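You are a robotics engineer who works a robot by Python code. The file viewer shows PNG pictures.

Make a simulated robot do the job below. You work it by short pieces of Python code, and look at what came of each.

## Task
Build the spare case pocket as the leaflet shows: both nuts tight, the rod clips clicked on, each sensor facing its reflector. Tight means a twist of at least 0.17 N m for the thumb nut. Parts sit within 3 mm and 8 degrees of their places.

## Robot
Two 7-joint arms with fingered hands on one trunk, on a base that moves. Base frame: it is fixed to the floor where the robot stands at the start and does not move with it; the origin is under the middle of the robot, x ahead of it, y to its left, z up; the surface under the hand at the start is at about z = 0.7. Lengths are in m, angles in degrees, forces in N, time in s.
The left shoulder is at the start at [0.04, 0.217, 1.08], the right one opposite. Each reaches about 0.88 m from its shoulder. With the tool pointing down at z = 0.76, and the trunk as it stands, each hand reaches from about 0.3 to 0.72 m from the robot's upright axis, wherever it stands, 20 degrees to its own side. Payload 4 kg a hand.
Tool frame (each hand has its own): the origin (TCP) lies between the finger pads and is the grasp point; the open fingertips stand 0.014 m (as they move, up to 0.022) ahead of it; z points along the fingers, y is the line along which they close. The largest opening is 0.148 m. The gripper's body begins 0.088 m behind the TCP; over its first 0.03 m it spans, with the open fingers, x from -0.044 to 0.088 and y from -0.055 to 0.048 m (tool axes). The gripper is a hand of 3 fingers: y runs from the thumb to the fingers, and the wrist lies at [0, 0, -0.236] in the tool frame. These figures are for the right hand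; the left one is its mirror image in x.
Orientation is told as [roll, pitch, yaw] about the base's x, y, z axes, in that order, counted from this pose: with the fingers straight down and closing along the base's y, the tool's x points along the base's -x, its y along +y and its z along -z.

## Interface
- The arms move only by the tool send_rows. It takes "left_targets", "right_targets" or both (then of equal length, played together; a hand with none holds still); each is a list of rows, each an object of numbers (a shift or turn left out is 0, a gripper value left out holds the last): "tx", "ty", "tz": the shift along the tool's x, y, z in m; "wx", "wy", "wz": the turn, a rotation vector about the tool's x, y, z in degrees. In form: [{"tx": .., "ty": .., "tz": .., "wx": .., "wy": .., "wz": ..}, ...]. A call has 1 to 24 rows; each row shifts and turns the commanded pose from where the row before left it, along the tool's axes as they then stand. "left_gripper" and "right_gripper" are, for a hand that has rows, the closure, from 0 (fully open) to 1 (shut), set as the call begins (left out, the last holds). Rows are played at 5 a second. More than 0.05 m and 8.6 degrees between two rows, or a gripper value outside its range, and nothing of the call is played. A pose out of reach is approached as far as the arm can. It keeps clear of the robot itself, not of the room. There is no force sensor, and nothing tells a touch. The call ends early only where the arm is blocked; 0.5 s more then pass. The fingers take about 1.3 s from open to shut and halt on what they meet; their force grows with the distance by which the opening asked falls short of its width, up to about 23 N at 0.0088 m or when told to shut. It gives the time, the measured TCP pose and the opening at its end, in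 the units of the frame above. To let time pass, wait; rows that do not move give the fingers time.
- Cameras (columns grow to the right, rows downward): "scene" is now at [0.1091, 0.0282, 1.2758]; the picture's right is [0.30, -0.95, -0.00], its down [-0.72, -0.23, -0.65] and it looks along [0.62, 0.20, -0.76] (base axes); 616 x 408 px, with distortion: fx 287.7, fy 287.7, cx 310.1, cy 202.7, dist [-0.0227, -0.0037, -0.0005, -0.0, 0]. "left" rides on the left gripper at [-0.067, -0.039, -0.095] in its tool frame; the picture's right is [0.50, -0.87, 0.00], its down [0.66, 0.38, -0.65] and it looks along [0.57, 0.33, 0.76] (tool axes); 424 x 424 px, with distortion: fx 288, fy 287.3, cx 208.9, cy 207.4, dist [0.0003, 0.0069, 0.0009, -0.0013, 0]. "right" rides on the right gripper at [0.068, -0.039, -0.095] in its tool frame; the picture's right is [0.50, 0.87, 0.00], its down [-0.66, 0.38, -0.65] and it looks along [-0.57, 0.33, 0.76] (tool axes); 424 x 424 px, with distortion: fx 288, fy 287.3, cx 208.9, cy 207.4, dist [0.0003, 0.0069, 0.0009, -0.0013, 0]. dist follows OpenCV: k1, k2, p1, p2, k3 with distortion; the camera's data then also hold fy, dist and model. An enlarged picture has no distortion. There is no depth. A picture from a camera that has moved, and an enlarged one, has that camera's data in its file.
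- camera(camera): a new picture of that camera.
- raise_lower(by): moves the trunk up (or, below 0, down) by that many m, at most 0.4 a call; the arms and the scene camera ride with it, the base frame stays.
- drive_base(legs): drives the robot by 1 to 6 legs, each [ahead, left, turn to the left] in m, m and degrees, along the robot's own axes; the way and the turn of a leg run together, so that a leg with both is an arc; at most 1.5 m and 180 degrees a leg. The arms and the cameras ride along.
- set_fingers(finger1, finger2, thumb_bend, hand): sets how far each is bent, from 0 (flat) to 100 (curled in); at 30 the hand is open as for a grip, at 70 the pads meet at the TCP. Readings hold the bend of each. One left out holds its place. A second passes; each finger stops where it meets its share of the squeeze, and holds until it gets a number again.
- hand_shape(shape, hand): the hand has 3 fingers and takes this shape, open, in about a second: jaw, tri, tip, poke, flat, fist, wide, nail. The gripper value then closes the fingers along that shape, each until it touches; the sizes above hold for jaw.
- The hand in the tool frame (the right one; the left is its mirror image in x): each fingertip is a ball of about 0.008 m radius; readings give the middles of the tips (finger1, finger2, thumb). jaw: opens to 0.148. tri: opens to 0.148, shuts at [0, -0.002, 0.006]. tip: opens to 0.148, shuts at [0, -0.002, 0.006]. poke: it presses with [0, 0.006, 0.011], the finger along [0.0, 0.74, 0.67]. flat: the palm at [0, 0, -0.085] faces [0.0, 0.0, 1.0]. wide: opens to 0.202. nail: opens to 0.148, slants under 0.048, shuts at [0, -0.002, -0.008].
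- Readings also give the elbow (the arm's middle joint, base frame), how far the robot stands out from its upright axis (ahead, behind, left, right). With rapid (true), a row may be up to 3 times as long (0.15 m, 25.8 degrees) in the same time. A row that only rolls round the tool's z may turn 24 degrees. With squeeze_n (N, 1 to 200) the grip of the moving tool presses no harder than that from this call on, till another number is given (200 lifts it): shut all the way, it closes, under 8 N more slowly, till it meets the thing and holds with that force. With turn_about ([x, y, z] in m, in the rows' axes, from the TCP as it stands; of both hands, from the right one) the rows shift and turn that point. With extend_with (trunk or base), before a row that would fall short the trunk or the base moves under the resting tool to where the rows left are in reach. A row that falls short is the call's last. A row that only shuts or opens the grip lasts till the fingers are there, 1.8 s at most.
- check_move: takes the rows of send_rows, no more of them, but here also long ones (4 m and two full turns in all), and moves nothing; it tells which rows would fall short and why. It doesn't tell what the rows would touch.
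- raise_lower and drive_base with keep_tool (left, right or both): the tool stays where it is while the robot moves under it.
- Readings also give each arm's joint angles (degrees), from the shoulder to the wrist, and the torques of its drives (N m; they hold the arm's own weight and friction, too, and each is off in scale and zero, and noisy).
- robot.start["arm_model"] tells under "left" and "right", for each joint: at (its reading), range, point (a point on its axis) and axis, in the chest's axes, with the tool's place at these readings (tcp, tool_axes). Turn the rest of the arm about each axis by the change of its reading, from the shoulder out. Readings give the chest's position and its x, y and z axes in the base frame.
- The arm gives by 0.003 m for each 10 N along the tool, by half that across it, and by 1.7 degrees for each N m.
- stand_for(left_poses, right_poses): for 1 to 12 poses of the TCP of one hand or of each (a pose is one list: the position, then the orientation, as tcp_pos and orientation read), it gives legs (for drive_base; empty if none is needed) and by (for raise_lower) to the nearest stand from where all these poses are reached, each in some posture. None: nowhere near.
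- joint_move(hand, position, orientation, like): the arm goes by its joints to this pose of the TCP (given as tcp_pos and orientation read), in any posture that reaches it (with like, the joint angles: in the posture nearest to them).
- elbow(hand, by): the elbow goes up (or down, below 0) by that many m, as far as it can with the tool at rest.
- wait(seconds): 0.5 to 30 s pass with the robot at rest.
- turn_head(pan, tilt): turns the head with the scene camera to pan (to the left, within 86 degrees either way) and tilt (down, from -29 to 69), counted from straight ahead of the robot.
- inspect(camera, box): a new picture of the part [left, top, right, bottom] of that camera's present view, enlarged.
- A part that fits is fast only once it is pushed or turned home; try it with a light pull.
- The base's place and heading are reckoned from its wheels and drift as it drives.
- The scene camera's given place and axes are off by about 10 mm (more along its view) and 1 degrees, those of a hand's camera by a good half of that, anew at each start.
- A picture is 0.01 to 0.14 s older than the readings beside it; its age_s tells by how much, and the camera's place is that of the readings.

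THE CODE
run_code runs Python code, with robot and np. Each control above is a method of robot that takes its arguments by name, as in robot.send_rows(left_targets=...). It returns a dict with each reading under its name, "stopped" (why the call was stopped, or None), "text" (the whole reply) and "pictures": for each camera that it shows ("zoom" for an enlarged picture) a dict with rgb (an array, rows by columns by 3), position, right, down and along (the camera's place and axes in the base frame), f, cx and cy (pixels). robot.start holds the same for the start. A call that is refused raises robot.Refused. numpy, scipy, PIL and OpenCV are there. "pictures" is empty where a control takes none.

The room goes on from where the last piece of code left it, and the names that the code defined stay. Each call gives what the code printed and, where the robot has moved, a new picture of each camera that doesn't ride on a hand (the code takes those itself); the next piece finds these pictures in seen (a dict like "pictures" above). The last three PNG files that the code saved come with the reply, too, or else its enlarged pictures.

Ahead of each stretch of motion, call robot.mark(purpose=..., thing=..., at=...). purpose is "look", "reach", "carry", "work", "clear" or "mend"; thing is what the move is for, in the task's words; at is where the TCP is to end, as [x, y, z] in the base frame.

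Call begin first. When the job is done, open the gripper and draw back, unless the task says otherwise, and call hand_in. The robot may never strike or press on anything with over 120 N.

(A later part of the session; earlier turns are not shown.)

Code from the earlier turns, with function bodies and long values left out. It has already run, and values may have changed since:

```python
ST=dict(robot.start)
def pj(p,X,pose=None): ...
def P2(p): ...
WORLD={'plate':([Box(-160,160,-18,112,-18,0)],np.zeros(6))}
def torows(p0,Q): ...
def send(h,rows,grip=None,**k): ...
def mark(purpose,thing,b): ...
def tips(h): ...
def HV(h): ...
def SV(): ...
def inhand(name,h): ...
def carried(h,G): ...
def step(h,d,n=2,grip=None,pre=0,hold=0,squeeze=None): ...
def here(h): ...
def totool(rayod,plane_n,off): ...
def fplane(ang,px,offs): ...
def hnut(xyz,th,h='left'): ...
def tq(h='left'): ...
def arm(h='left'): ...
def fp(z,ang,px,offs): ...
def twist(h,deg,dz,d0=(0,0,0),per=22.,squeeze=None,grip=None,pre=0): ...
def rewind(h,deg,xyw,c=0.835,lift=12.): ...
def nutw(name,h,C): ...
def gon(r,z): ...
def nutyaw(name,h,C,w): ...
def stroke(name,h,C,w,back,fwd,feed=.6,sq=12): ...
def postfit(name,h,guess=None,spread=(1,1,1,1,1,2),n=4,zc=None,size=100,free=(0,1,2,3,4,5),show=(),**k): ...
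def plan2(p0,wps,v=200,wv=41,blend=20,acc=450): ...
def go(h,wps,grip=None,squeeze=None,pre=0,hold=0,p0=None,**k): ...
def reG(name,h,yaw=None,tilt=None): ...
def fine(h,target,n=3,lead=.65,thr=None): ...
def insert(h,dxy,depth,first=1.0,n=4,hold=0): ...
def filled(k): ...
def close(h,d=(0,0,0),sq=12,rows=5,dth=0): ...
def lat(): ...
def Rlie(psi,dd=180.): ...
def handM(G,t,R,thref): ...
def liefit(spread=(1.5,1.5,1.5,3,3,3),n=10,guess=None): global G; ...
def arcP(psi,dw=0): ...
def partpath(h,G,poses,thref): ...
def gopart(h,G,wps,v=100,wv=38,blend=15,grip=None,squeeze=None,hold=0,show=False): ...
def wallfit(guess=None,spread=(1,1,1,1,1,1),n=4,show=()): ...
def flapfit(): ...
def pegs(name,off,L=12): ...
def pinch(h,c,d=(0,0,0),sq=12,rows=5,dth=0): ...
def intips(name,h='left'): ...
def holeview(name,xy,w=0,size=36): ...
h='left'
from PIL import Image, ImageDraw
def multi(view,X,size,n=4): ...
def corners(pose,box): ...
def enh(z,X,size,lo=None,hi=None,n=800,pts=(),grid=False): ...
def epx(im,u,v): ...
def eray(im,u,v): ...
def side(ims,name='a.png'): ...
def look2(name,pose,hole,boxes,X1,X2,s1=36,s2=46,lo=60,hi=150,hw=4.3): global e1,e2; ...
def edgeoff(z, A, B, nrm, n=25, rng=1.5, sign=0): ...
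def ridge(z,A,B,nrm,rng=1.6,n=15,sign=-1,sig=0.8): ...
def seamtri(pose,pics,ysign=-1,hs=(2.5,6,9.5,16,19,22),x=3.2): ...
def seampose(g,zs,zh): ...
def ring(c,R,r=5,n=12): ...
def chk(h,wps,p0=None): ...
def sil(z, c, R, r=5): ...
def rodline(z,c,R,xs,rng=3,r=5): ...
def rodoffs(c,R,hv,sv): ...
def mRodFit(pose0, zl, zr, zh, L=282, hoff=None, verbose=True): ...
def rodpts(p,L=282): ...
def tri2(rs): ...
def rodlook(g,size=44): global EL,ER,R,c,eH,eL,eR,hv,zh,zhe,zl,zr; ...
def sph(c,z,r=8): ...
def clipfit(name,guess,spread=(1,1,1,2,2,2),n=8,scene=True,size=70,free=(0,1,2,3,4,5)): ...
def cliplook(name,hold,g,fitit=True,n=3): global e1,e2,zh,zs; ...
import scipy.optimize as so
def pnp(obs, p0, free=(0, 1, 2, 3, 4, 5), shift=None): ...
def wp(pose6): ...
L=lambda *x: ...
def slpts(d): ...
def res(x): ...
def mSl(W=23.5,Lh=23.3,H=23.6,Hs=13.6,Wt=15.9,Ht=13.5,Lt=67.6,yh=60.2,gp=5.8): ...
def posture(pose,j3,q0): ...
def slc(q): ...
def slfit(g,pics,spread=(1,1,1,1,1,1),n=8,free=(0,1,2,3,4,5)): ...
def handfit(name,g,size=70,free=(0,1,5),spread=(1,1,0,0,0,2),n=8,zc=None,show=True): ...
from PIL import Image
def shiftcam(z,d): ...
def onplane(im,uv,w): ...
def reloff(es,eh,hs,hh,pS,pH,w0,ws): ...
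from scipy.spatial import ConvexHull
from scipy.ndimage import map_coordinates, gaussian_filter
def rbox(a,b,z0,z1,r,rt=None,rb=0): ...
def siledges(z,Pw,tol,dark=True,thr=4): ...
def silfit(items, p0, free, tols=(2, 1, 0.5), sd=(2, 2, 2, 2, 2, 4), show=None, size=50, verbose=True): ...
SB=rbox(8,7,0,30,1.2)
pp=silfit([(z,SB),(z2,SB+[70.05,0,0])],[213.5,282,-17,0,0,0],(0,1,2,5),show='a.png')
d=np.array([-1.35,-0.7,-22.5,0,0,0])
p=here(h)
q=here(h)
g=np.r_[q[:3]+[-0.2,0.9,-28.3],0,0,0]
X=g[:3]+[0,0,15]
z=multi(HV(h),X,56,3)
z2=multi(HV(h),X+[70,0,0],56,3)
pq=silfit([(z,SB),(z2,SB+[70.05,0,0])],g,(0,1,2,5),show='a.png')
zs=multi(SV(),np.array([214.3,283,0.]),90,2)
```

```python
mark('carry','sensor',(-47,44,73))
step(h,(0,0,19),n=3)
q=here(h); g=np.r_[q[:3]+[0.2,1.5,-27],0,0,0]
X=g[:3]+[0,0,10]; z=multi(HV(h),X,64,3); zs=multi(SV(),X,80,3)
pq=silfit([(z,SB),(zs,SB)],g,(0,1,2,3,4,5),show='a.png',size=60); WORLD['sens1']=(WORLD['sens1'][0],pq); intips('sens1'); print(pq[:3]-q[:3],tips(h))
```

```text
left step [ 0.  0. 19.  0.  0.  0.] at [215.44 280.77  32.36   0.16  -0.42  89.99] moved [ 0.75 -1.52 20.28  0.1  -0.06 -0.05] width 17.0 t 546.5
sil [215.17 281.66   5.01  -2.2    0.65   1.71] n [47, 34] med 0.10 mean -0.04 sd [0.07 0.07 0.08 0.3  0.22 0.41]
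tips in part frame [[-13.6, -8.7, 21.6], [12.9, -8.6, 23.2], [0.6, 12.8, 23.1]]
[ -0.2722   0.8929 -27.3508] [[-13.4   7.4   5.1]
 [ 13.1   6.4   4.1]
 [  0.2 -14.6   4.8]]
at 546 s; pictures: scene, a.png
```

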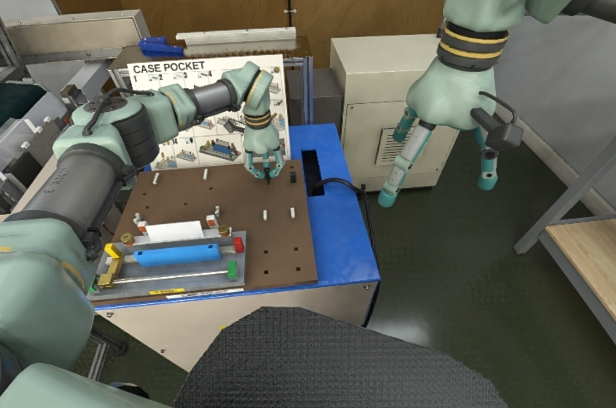

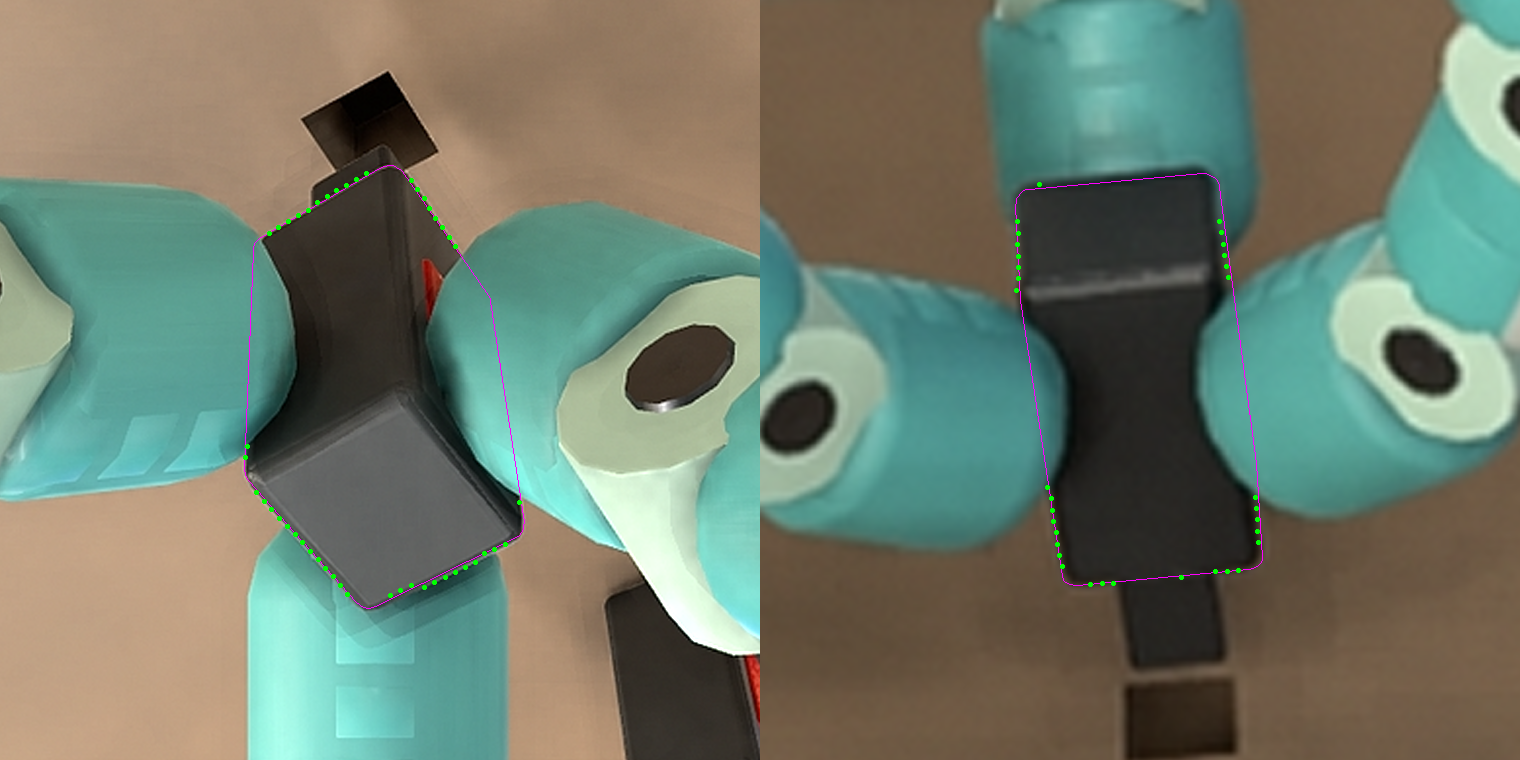

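```python
G=inhand('sens1',h); print(G[0], WORLD['blue'][1])
ims=[];ES={}
for u in (-47,97):
    X=np.array([u,45.5,45.]); zs=multi(SV(),X,44,3)
    ES[u]=enh(zs,X,30,pts=[X+[a*4.3,b*4.3,0] for a in (-1,1) for b in (-1,1)]); ims.append(ES[u])
side(ims,'a.png')
c0=carried(h,G)
wps=[[190,257,40,c0[3],c0[4],1],[70,150,108,-1,.3,.5],[-25,64,108,0,0,0],[-47,45.5,84,0,0,0],[-47,45.5,61,0,0,0]]
Q=gopart(h,G,wps,v=[90,150,140,90,45],blend=[20,35,20,12],show='only')
```

```text
[-0.4716 -0.8143 27.3505] [25.  45.5  0.1  0.   0.   0. ]
[[209.8 275.2  40.2   0.2  -0.4  89.8]
 [200.7 266.4  52.8   0.2  -0.4  89.6]
 [189.2 255.4  65.9   0.2  -0.5  89.3]
 [170.9 238.8  78.3   0.3  -0.5  89.2]
 [150.4 220.5  89.9   0.5  -0.6  89.1]
 [129.9 202.1 101.5   0.7  -0.6  89. ]
 [109.4 183.7 113.1   0.9  -0.7  88.9]
 [ 88.9 165.4 124.5   1.2  -0.8  88.9]
 [ 68.  146.6 132.3   1.4  -0.8  88.8]
 [ 47.1 127.7 135.3   1.6  -0.9  88.7]
 [ 26.5 108.9 135.3   1.8  -1.   88.5]
 [  5.8  90.2 135.3   2.   -1.   88.4]
 [-14.6  71.6 135.    2.2  -1.1  88.3]
 [-30.8  57.3 128.2   2.3  -1.1  88.3]
 [-41.6  48.2 117.1   2.3  -1.1  88.3]
 [-46.6  44.  105.4   2.3  -1.1  88.3]
 [-47.1  43.6  96.    2.3  -1.1  88.3]
 [-47.1  43.6  88.3   2.3  -1.1  88.3]]
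at 546 s; pictures: scene, a.png
```

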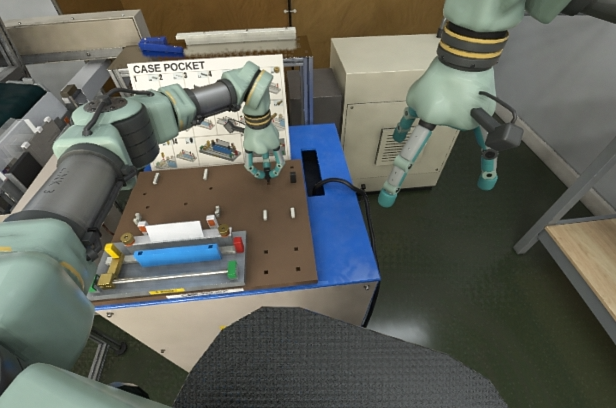

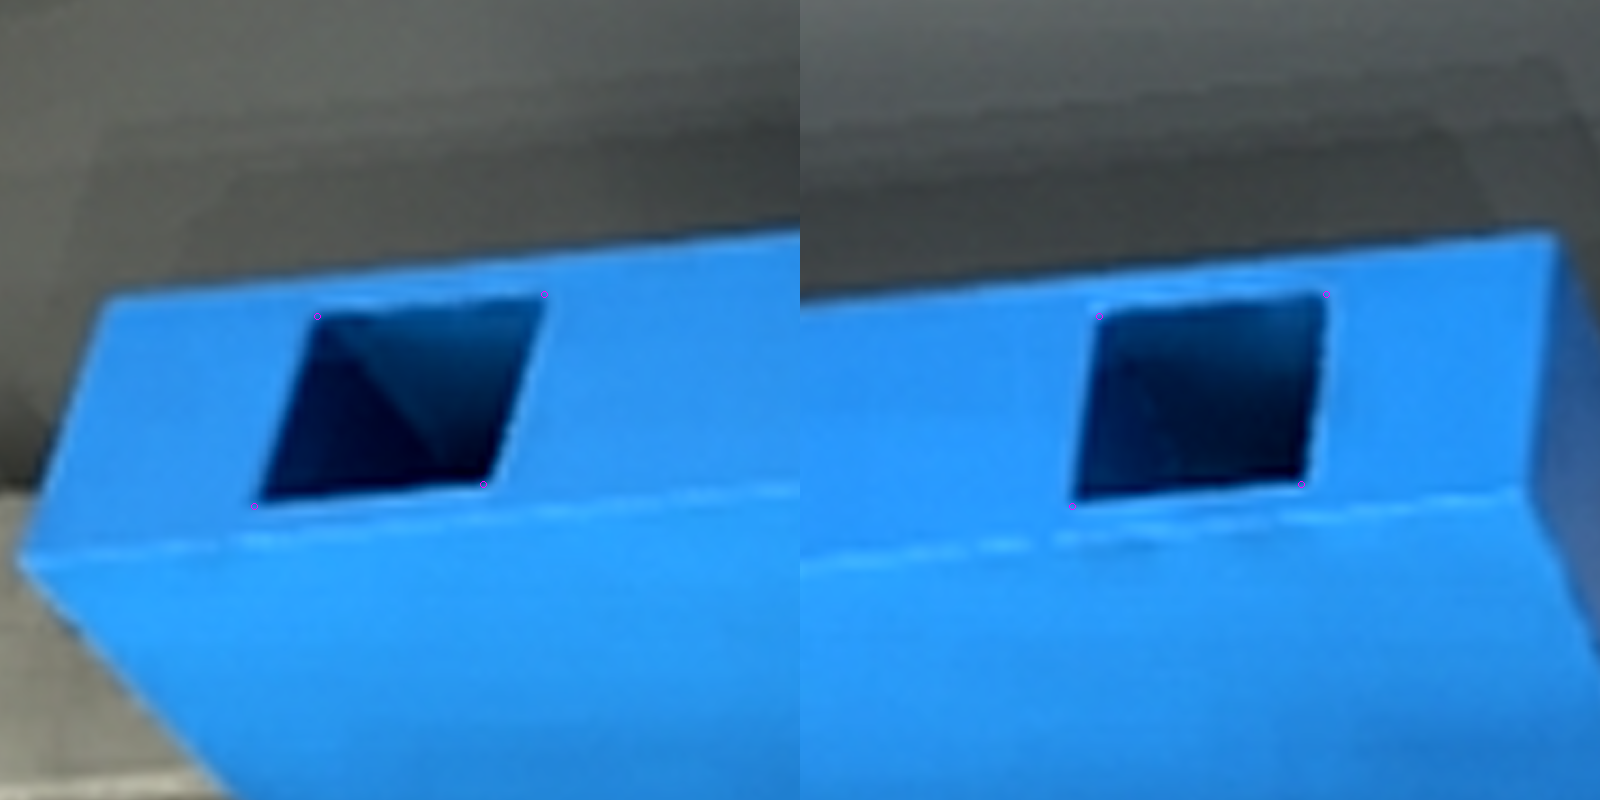

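```python
wps[-1][2]=62
gopart(h,G,wps,v=[90,150,140,90,45],blend=[20,35,20,12])
g=np.array(carried(h,G)); print(g)
X=g[:3]+[0,0,6]; z=multi(HV(h),X,64,3); zs=multi(SV(),X,80,3)
pq=silfit([(z,SB),(zs,SB)],g,(0,1,2,3,4,5),show='a.png',size=60); WORLD['sens1']=(WORLD['sens1'][0],pq); intips('sens1'); print(tips(h))
X=np.array([-47,45.5,48.]); zs2=multi(SV(),X,40,4); zh2=multi(HV(h),X,36,3)
tp,Rp=P2(pq); peg=[tp+Rp@np.array([a*4,b*4,-12]) for a in (-1,1) for b in (-1,1)]; hole=[np.array([-47+a*4.3,45.5+b*4.3,45]) for a in (-1,1) for b in (-1,1)]
es=enh(zs2,X,26,pts=peg+hole); eh=enh(zh2,X,26,pts=peg+hole); side([es,eh],'b.png'); print(np.mean(peg,0))
```

```text
left 18 rows, at [-47.95  43.5   89.13   2.16  -1.01  88.09] err [-0.86 -0.06 -0.17 -0.16  0.13 -0.18] width 17.0 t 550.7 j [85.3, 95.5, -92.7, 127.9, -125.7, 98.2, 25.6] elbow [-267. -145.  357.] tq [4.99, 0.27, 6.87, 0.6, -0.06, 0.17, -0.03] None
[-47.9131  45.3603  61.8275  -0.1596   0.1341  -0.1778]
sil [-48.22  45.46  62.6   -0.3    0.02  -1.25] n [47, 29] med 0.13 mean 0.02 sd [0.34 0.36 0.3  1.11 0.72 2.06]
tips in part frame [[-12.7, -9.7, 20.4], [13.4, -8.5, 22.4], [0.7, 12.7, 22.4]]
[[-13.    8.    5.6]
 [ 13.1   6.4   4.1]
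 [  0.2 -14.6   4.8]]
[-48.224   45.4     50.5968]
at 551 s; pictures: scene, a.png, b.png
```

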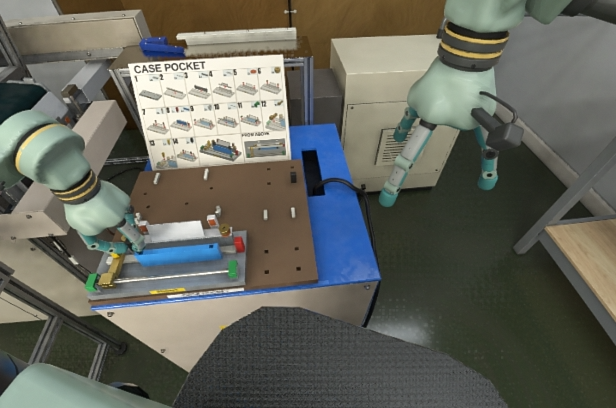

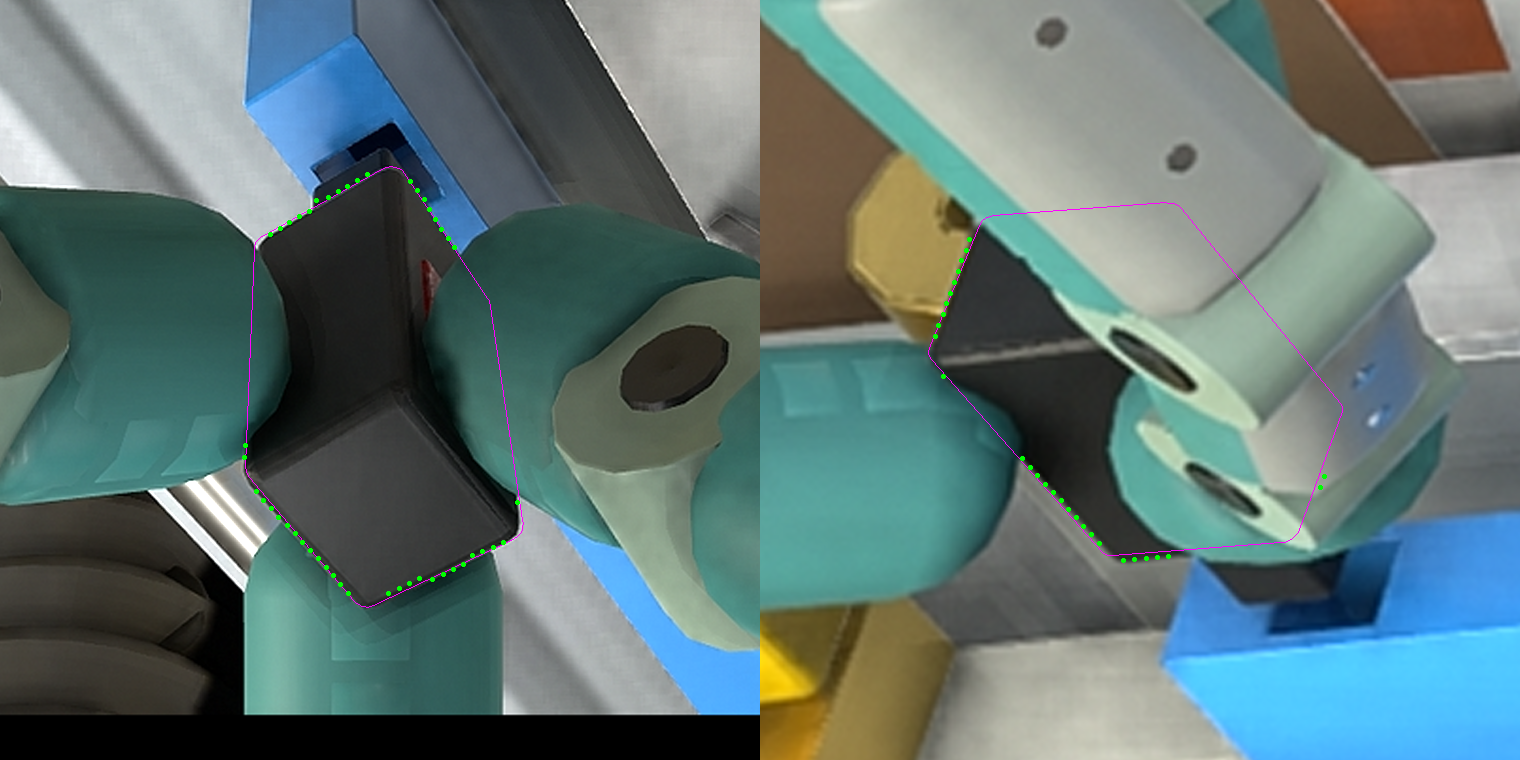

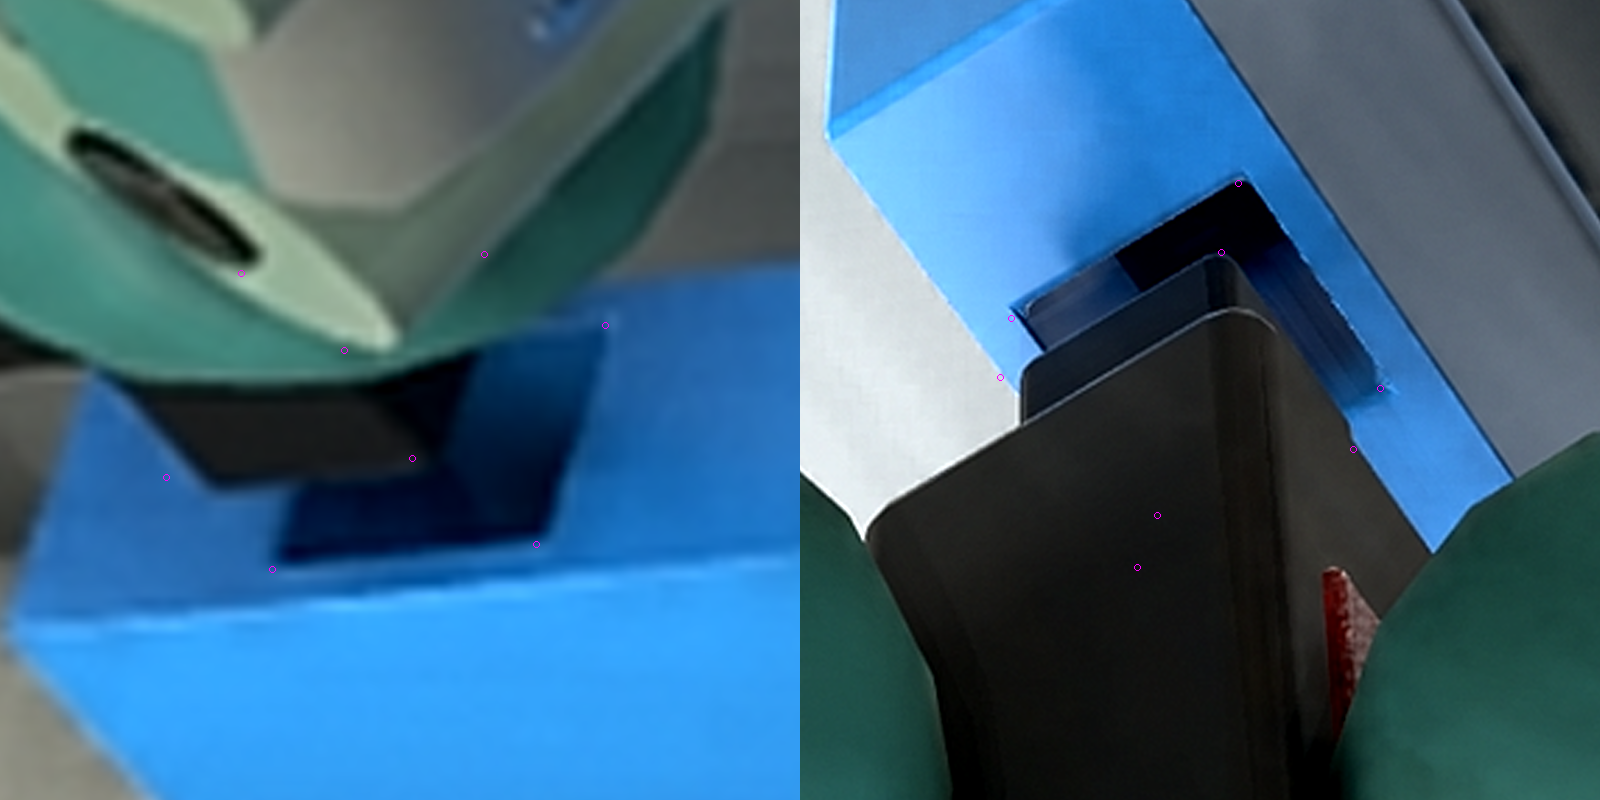

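```python
def reloff2(es,eh,hs,hh,pS,pH,w0,ws):
    Hs=np.array([onplane(es,uv,w0) for uv in hs]); Hh=np.array([onplane(eh,uv,w0) for uv in hh])
    cs=(Hs[0]+Hs[2])/2; ch=(Hh[0]+Hh[2])/2; e=Hh[1]-Hh[0]; print('centres',cs,ch,'size',np.abs(Hs[2]-Hs[0]).round(1),np.abs(Hh[2]-Hh[0]).round(1),'hole yaw',np.degrees(np.arctan2(-e[0],e[1])).round(1))
    for w in ws:
        Ps=np.array([onplane(es,uv,w) for uv in pS]); Ph=np.array([onplane(eh,uv,w) for uv in pH])
        a=(Ps[0]+Ps[1])/2+[0,4,0]; e=Ph[1]-Ph[0]; b=(Ph[0]+Ph[1])/2+[4,0,0]
        print(w,'scene',(a-cs)[:2].round(2),'len',np.linalg.norm(Ps[1]-Ps[0]).round(2),'hand',(b-ch)[:2].round(2),'yaw hand',np.degrees(np.arctan2(-e[0],e[1])).round(1),'len',np.linalg.norm(e).round(2),'yaw sc',np.degrees(np.arctan2(*(Ps[1]-Ps[0])[[1,0]])).round(1))
reloff2(es,eh,[(274,564),(545,540),(612,322)],[(208,308),(445,171),(595,392)],[(208,492),(445,468)],[(216,368),(428,244)],45,(48,49,49.5,50,50.5,51))
```

```text
centres [-46.9224  45.6702  45.    ] [-47.0016  45.7215  45.    ] size [8.8 8.5 0. ] [9.4 8.8 0. ] hole yaw -0.8
48 scene [-1.67  0.88] len 7.69 hand [-0.11 -0.52] yaw hand -0.2 len 7.89 yaw sc 0.4
49 scene [-1.04  0.2 ] len 7.68 hand [-0.57 -0.24] yaw hand -0.2 len 7.83 yaw sc 0.4
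49.5 scene [-0.72 -0.14] len 7.67 hand [-0.79 -0.1 ] yaw hand -0.2 len 7.8 yaw sc 0.4
50 scene [-0.41 -0.49] len 7.66 hand [-1.02  0.04] yaw hand -0.2 len 7.77 yaw sc 0.4
50.5 scene [-0.1  -0.83] len 7.65 hand [-1.25  0.18] yaw hand -0.2 len 7.74 yaw sc 0.4
51 scene [ 0.22 -1.17] len 7.65 hand [-1.47  0.31] yaw hand -0.2 len 7.71 yaw sc 0.4
at 551 s; pictures: none, as the robot has not moved
```

```python
p=here(h); Q=np.array([p+[.5,.05,-1.6,0,0,0],p+[.65,.08,-3.4,0,0,0]])
send(h,torows(p,Q)); q=here(h); print(q, q-p)
X=np.array([-47,45.5,47.]); zs2=multi(SV(),X,40,4); zh2=multi(HV(h),X,36,3)
es=enh(zs2,X,24,0,170); eh=enh(zh2,X,24,0,170); side([es,eh],'b.png')
```

```text
[-46.7636  43.7151  85.8536   2.2451  -1.0098  88.0171] [ 1.1891  0.217  -3.2771  0.0805  0.0046 -0.0722]
at 551 s; pictures: scene, b.png
```

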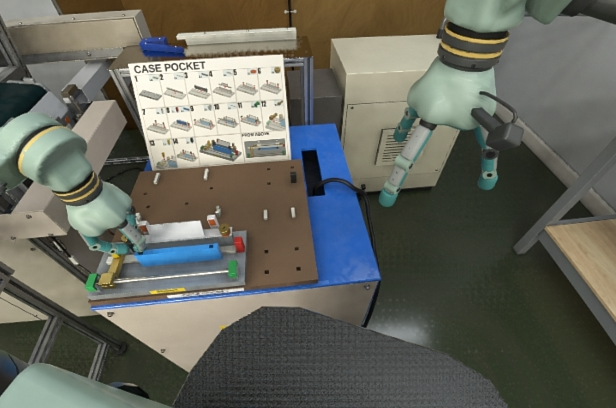

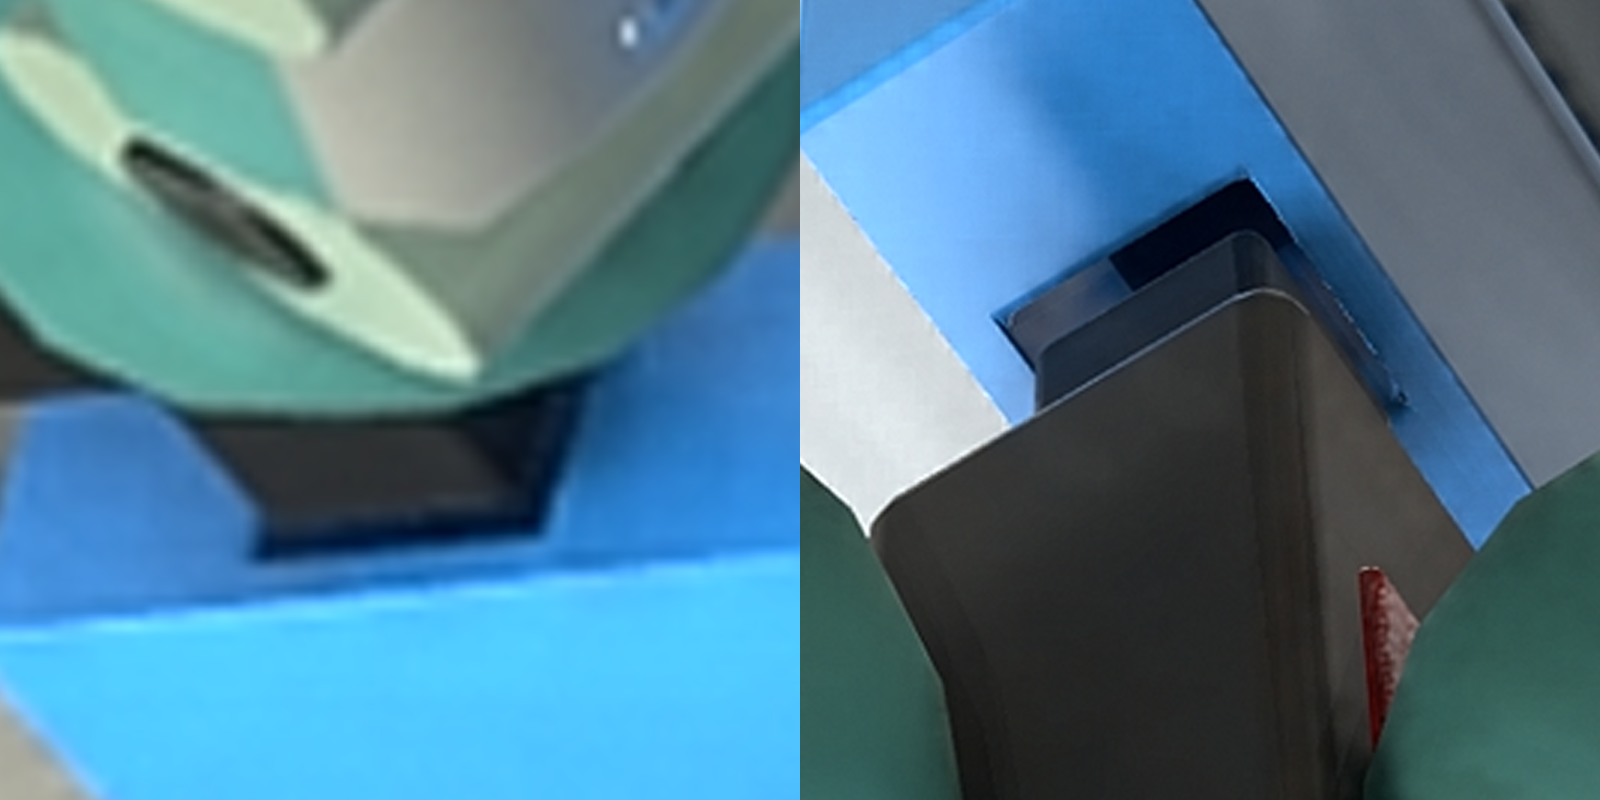

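```python
reloff2(es,eh,[(247,562),(541,536),(614,300)],[(188,317),(447,166),(611,407)],[(272,530),(530,505)],[(238,351),(456,221)],45,(45,45.5,46,46.5,47))
```

```text
centres [-46.9587  45.6247  45.    ] [-47.0602  45.6451  45.    ] size [8.8 8.5 0. ] [9.3 8.8 0. ] hole yaw -0.6
45 scene [-0.07  0.85] len 7.77 hand [ 1.04 -0.  ] yaw hand 0.2 len 7.61 yaw sc 0.1
45.5 scene [0.24 0.51] len 7.76 hand [0.81 0.13] yaw hand 0.2 len 7.59 yaw sc 0.1
46 scene [0.56 0.18] len 7.75 hand [0.58 0.27] yaw hand 0.2 len 7.56 yaw sc 0.1
46.5 scene [ 0.87 -0.16] len 7.74 hand [0.36 0.41] yaw hand 0.2 len 7.53 yaw sc 0.1
47 scene [ 1.18 -0.5 ] len 7.73 hand [0.13 0.55] yaw hand 0.2 len 7.5 yaw sc 0.1
at 551 s; pictures: none, as the robot has not moved
```

```python
insert(h,(-0.45,-0.2),5.0,first=0.45,n=2)
X=np.array([-47,45.5,48.]); zs2=multi(SV(),X,46,3); zh2=multi(HV(h),X,42,2)
es=enh(zs2,X,32,0,170); eh=enh(zh2,X,32,0,170); side([es,eh],'b.png')
```

```text
insert moved [-0.42 -0.87 -4.54 -0.02  0.04  0.04] of (-0.45, -0.2) 5.0 tips [[-13.0, 8.0, 5.6], [13.1, 6.4, 4.1], [0.2, -14.6, 4.8]] chest [0.1247, -0.2125, 1.0958] tq [4.23, 0.66, 6.35, 0.87, -0.06, -0.04, 0.03] None
at 552 s; pictures: scene, b.png
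```

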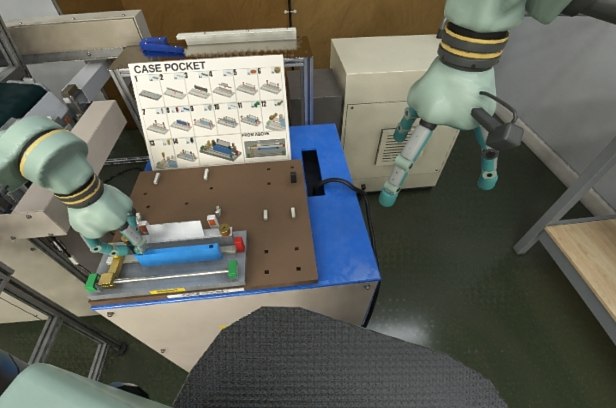

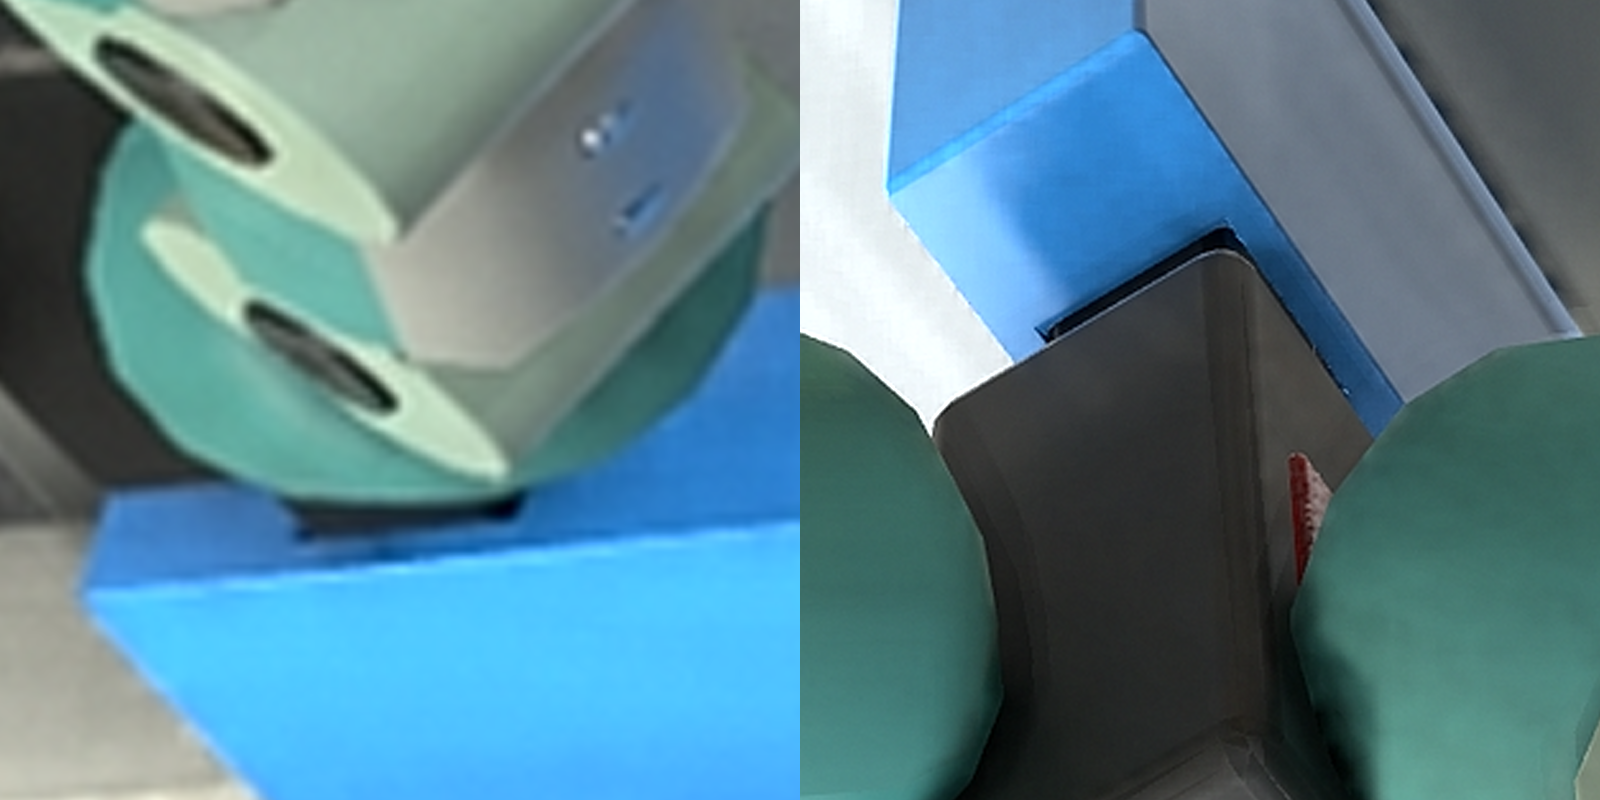

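```python
mark('work','sensor',(-47,43,72))
step(h,(0,0,-9.8),n=3); print(tips(h), ST[h+'_joint torques'])
g=np.array([-47,45.5,45,0,0,0.])
X=g[:3]+[0,0,10]; z=multi(HV(h),X,64,3); zs=multi(SV(),X,80,3)
pq=silfit([(z,SB),(zs,SB)],g,(0,1,2,3,4,5),show='a.png',size=60); WORLD['sens1']=(WORLD['sens1'][0],pq); intips('sens1')
Image.fromarray(HV(h).span(np.array([-47,65,65.]),170)['rgb'].astype(np.uint8)).resize((800,800),Image.BICUBIC).save('b.png')
```

```text
left step [ 0.   0.  -9.8  0.   0.   0. ] at [-46.95  43.28  72.61   2.19  -1.03  88.06] moved [ 0.24  0.44 -8.71 -0.04 -0.06  0.01] width 18.3 t 553.3
[[-12.6   7.3   4.8]
 [ 12.3   6.7   5.2]
 [  0.4 -13.8   4.1]] [3.55, 1.64, 5.9, 0.1, -0.13, 0.07, -0.06]
sil [-47.29  45.38  46.82   0.     0.03   0.45] n [47, 27] med 0.05 mean -0.00 sd [0.31 0.21 0.2  0.55 0.77 1.39]
tips in part frame [[-12.5, -8.7, 20.5], [12.4, -9.1, 20.5], [1.4, 11.8, 22.2]]
at 553 s; pictures: scene, a.png, b.png
```

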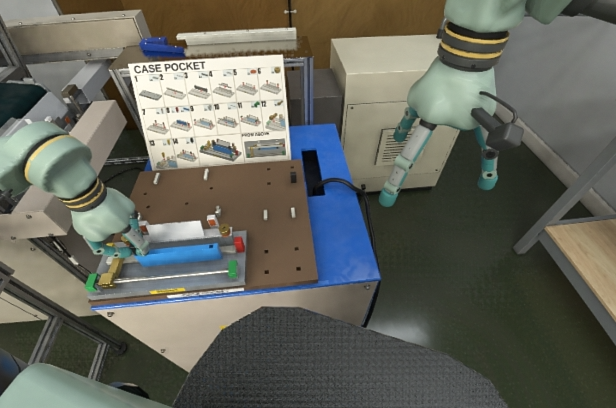

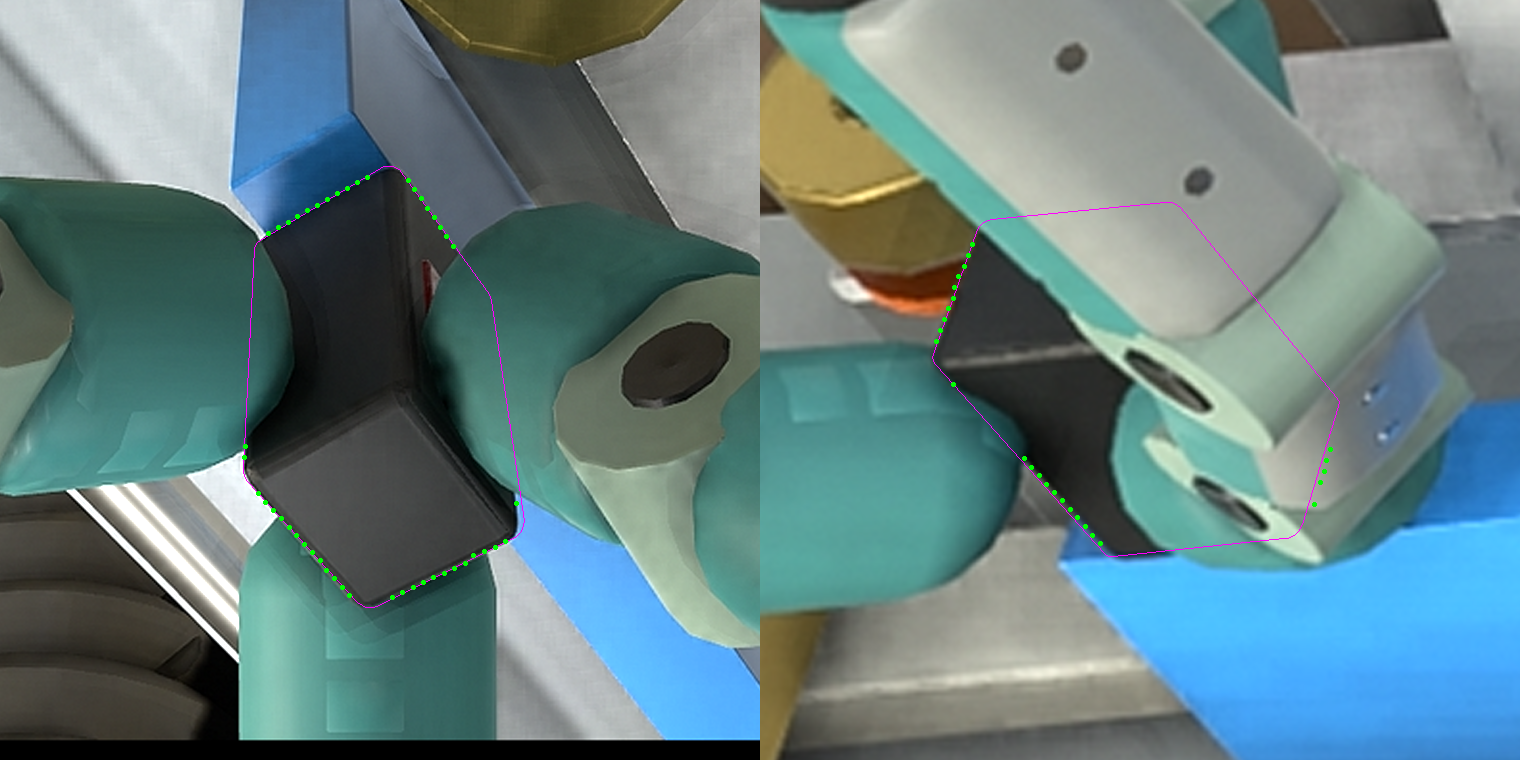

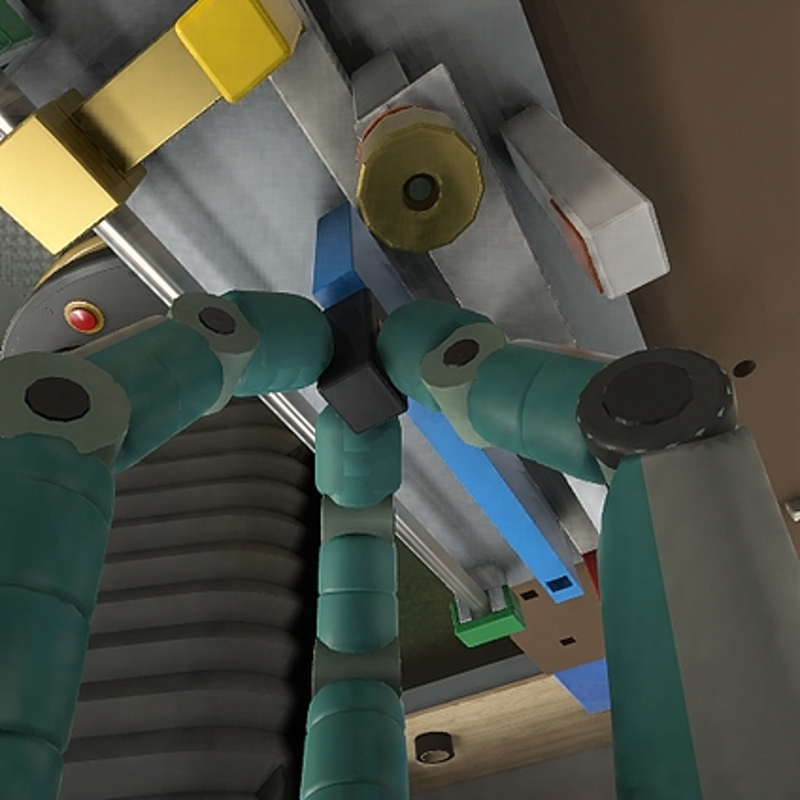

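```python
X=np.array([-55,45.5,46.]); zs2=multi(SV(),X+[0,-5,0],40,4); zh2=multi(HV(h),X,40,3)
pts=[[-60,39.5,45],[-60,51.5,45],[-55,38.5,45],[-55,52.5,45],[-47,38.5,45],[-39,52.5,45]]
es=enh(zs2,X+[0,-5,0],24,0,170,pts=pts); eh=enh(zh2,X,30,0,110,pts=pts); side([es,eh],'b.png')
print(WORLD['blue'][0][0])
```

```text
{'k': 'b', 'lo': array([-84.9516,  -5.9106,   0.    ]), 'hi': array([84.9516,  5.9106, 44.854 ]), 'R': array([[1., 0., 0.],
       [0., 1., 0.],
       [0., 0., 1.]]), 't': array([0., 0., 0.])}
at 553 s; pictures: b.png
```

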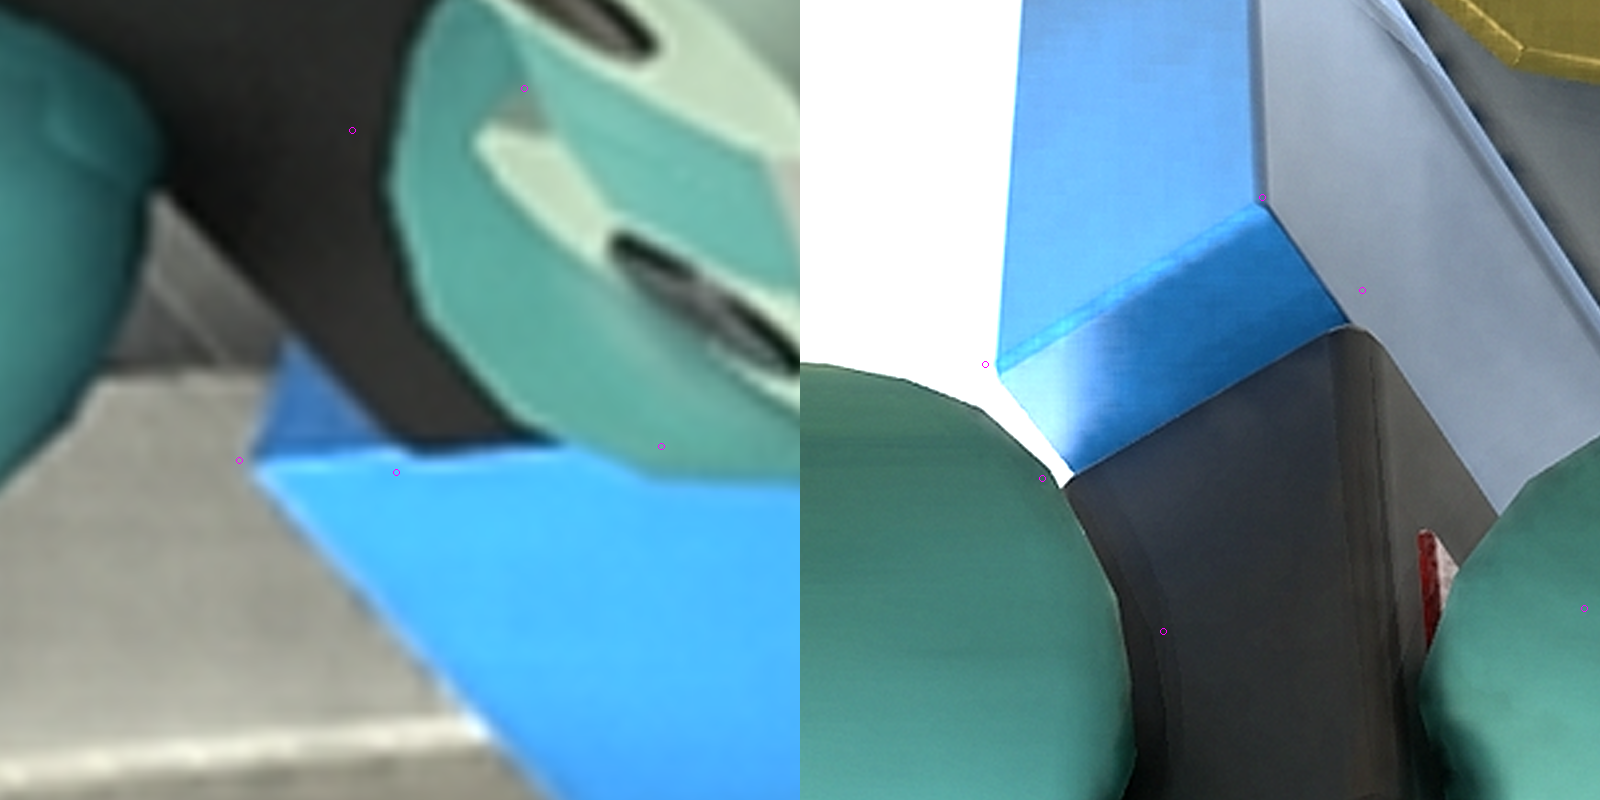

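```python
step(h,(0,0,-1.5),n=1); print(tips(h), ST[h+'_joint torques'])
zs2=multi(SV(),X+[0,-5,0],40,4); zh2=multi(HV(h),X,40,3)
es=enh(zs2,X+[0,-5,0],24,0,170,pts=pts); eh=enh(zh2,X,30,0,110,pts=pts); side([es,eh],'b.png')
```

```text
left step [ 0.   0.  -1.5  0.   0.   0. ] at [-46.9   43.43  72.31   2.24  -1.06  88.06] moved [ 0.04  0.15 -0.3   0.05 -0.02 -0.  ] width 18.0 t 553.8
[[-12.6   7.3   4.8]
 [ 12.3   6.7   5.2]
 [  0.4 -13.8   4.1]] [3.24, 0.71, 5.05, -0.18, -0.19, -0.01, 0.01]
at 554 s; pictures: scene, b.png
```

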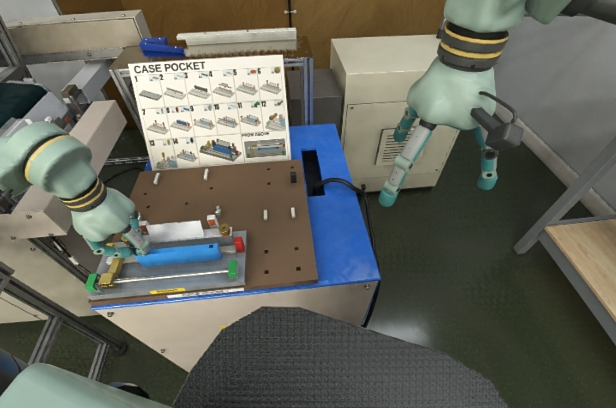

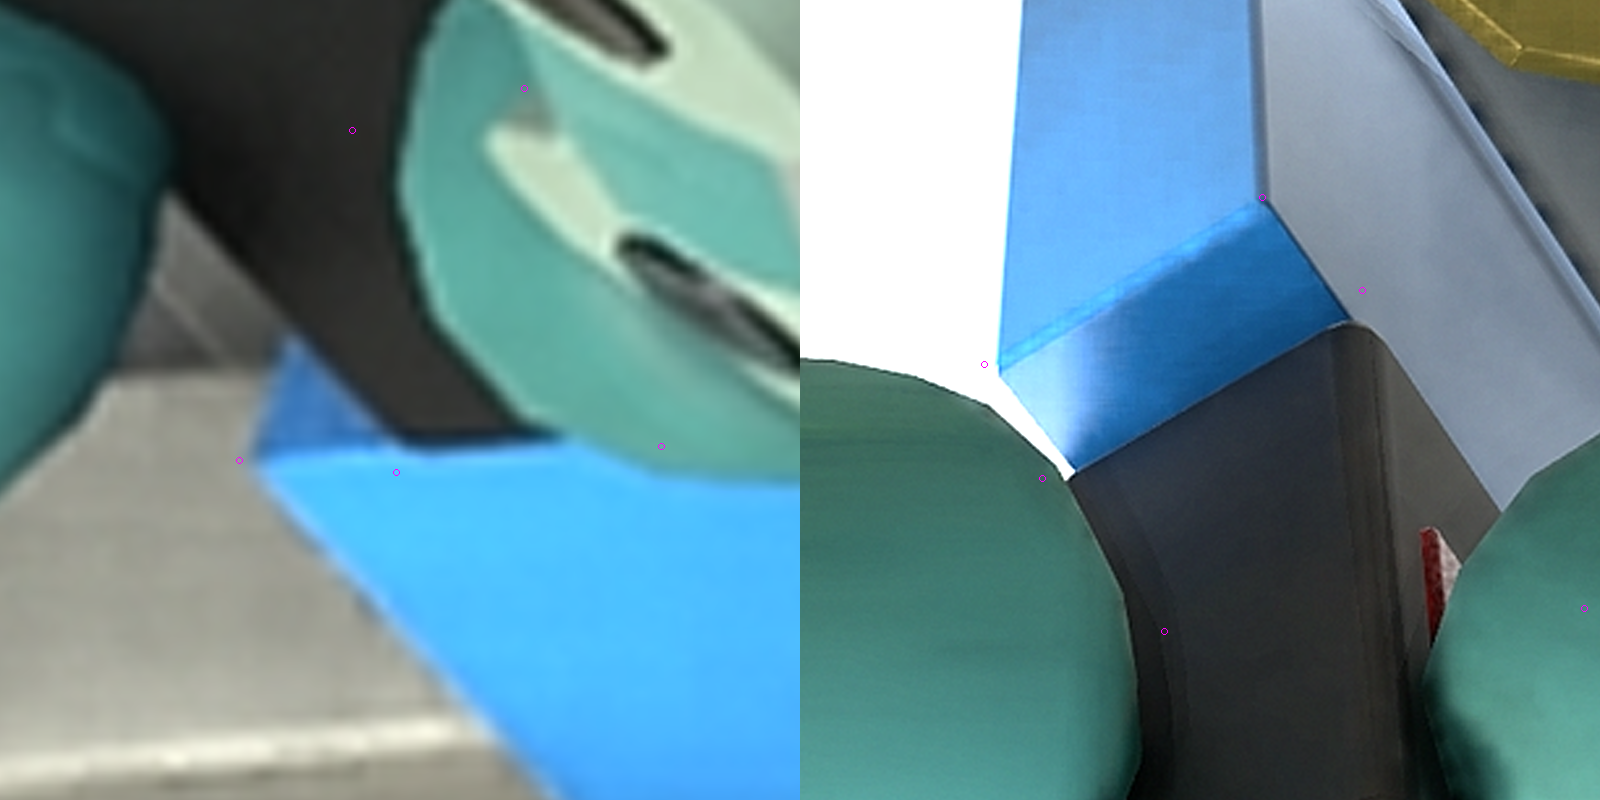

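```python
mark('clear','sensor',(-47,43,73))
step(h,(0,0,2.4),n=2,grip=0.79,pre=1,hold=2); print(tips(h))
g=np.array([-47,45.5,45,0,0,0.])
SB=rbox(8,7,0,30,1.2,rb=0.8)
X=g[:3]+[0,0,14]; z=multi(HV(h),X,80,3); zs=multi(SV(),X,100,3)
pq=silfit([(z,SB),(zs,SB)],g,(0,1,2,3,4,5),show='a.png',size=76); WORLD['sens1']=(WORLD['sens1'][0],pq); intips('sens1')
```

```text
left step [0.  0.  2.4 0.  0.  0. ] at [-47.24  43.23  71.85   2.29  -1.04  88.06] moved [-0.34 -0.2  -0.46  0.05  0.01  0.  ] width 30.8 t 555.7
[[-19.7  12.    5.9]
 [ 20.   12.5   5.2]
 [  0.3 -22.7   4.9]]
sil [-47.17  45.65  46.82   0.06   0.06   0.63] n [84, 34] med 0.09 mean -0.01 sd [0.25 0.3  0.19 0.98 0.64 1.9 ]
tips in part frame [[-20.2, -13.2, 18.3], [19.4, -15.6, 19.7], [1.3, 20.4, 21.0]]
at 556 s; pictures: scene, a.png
```

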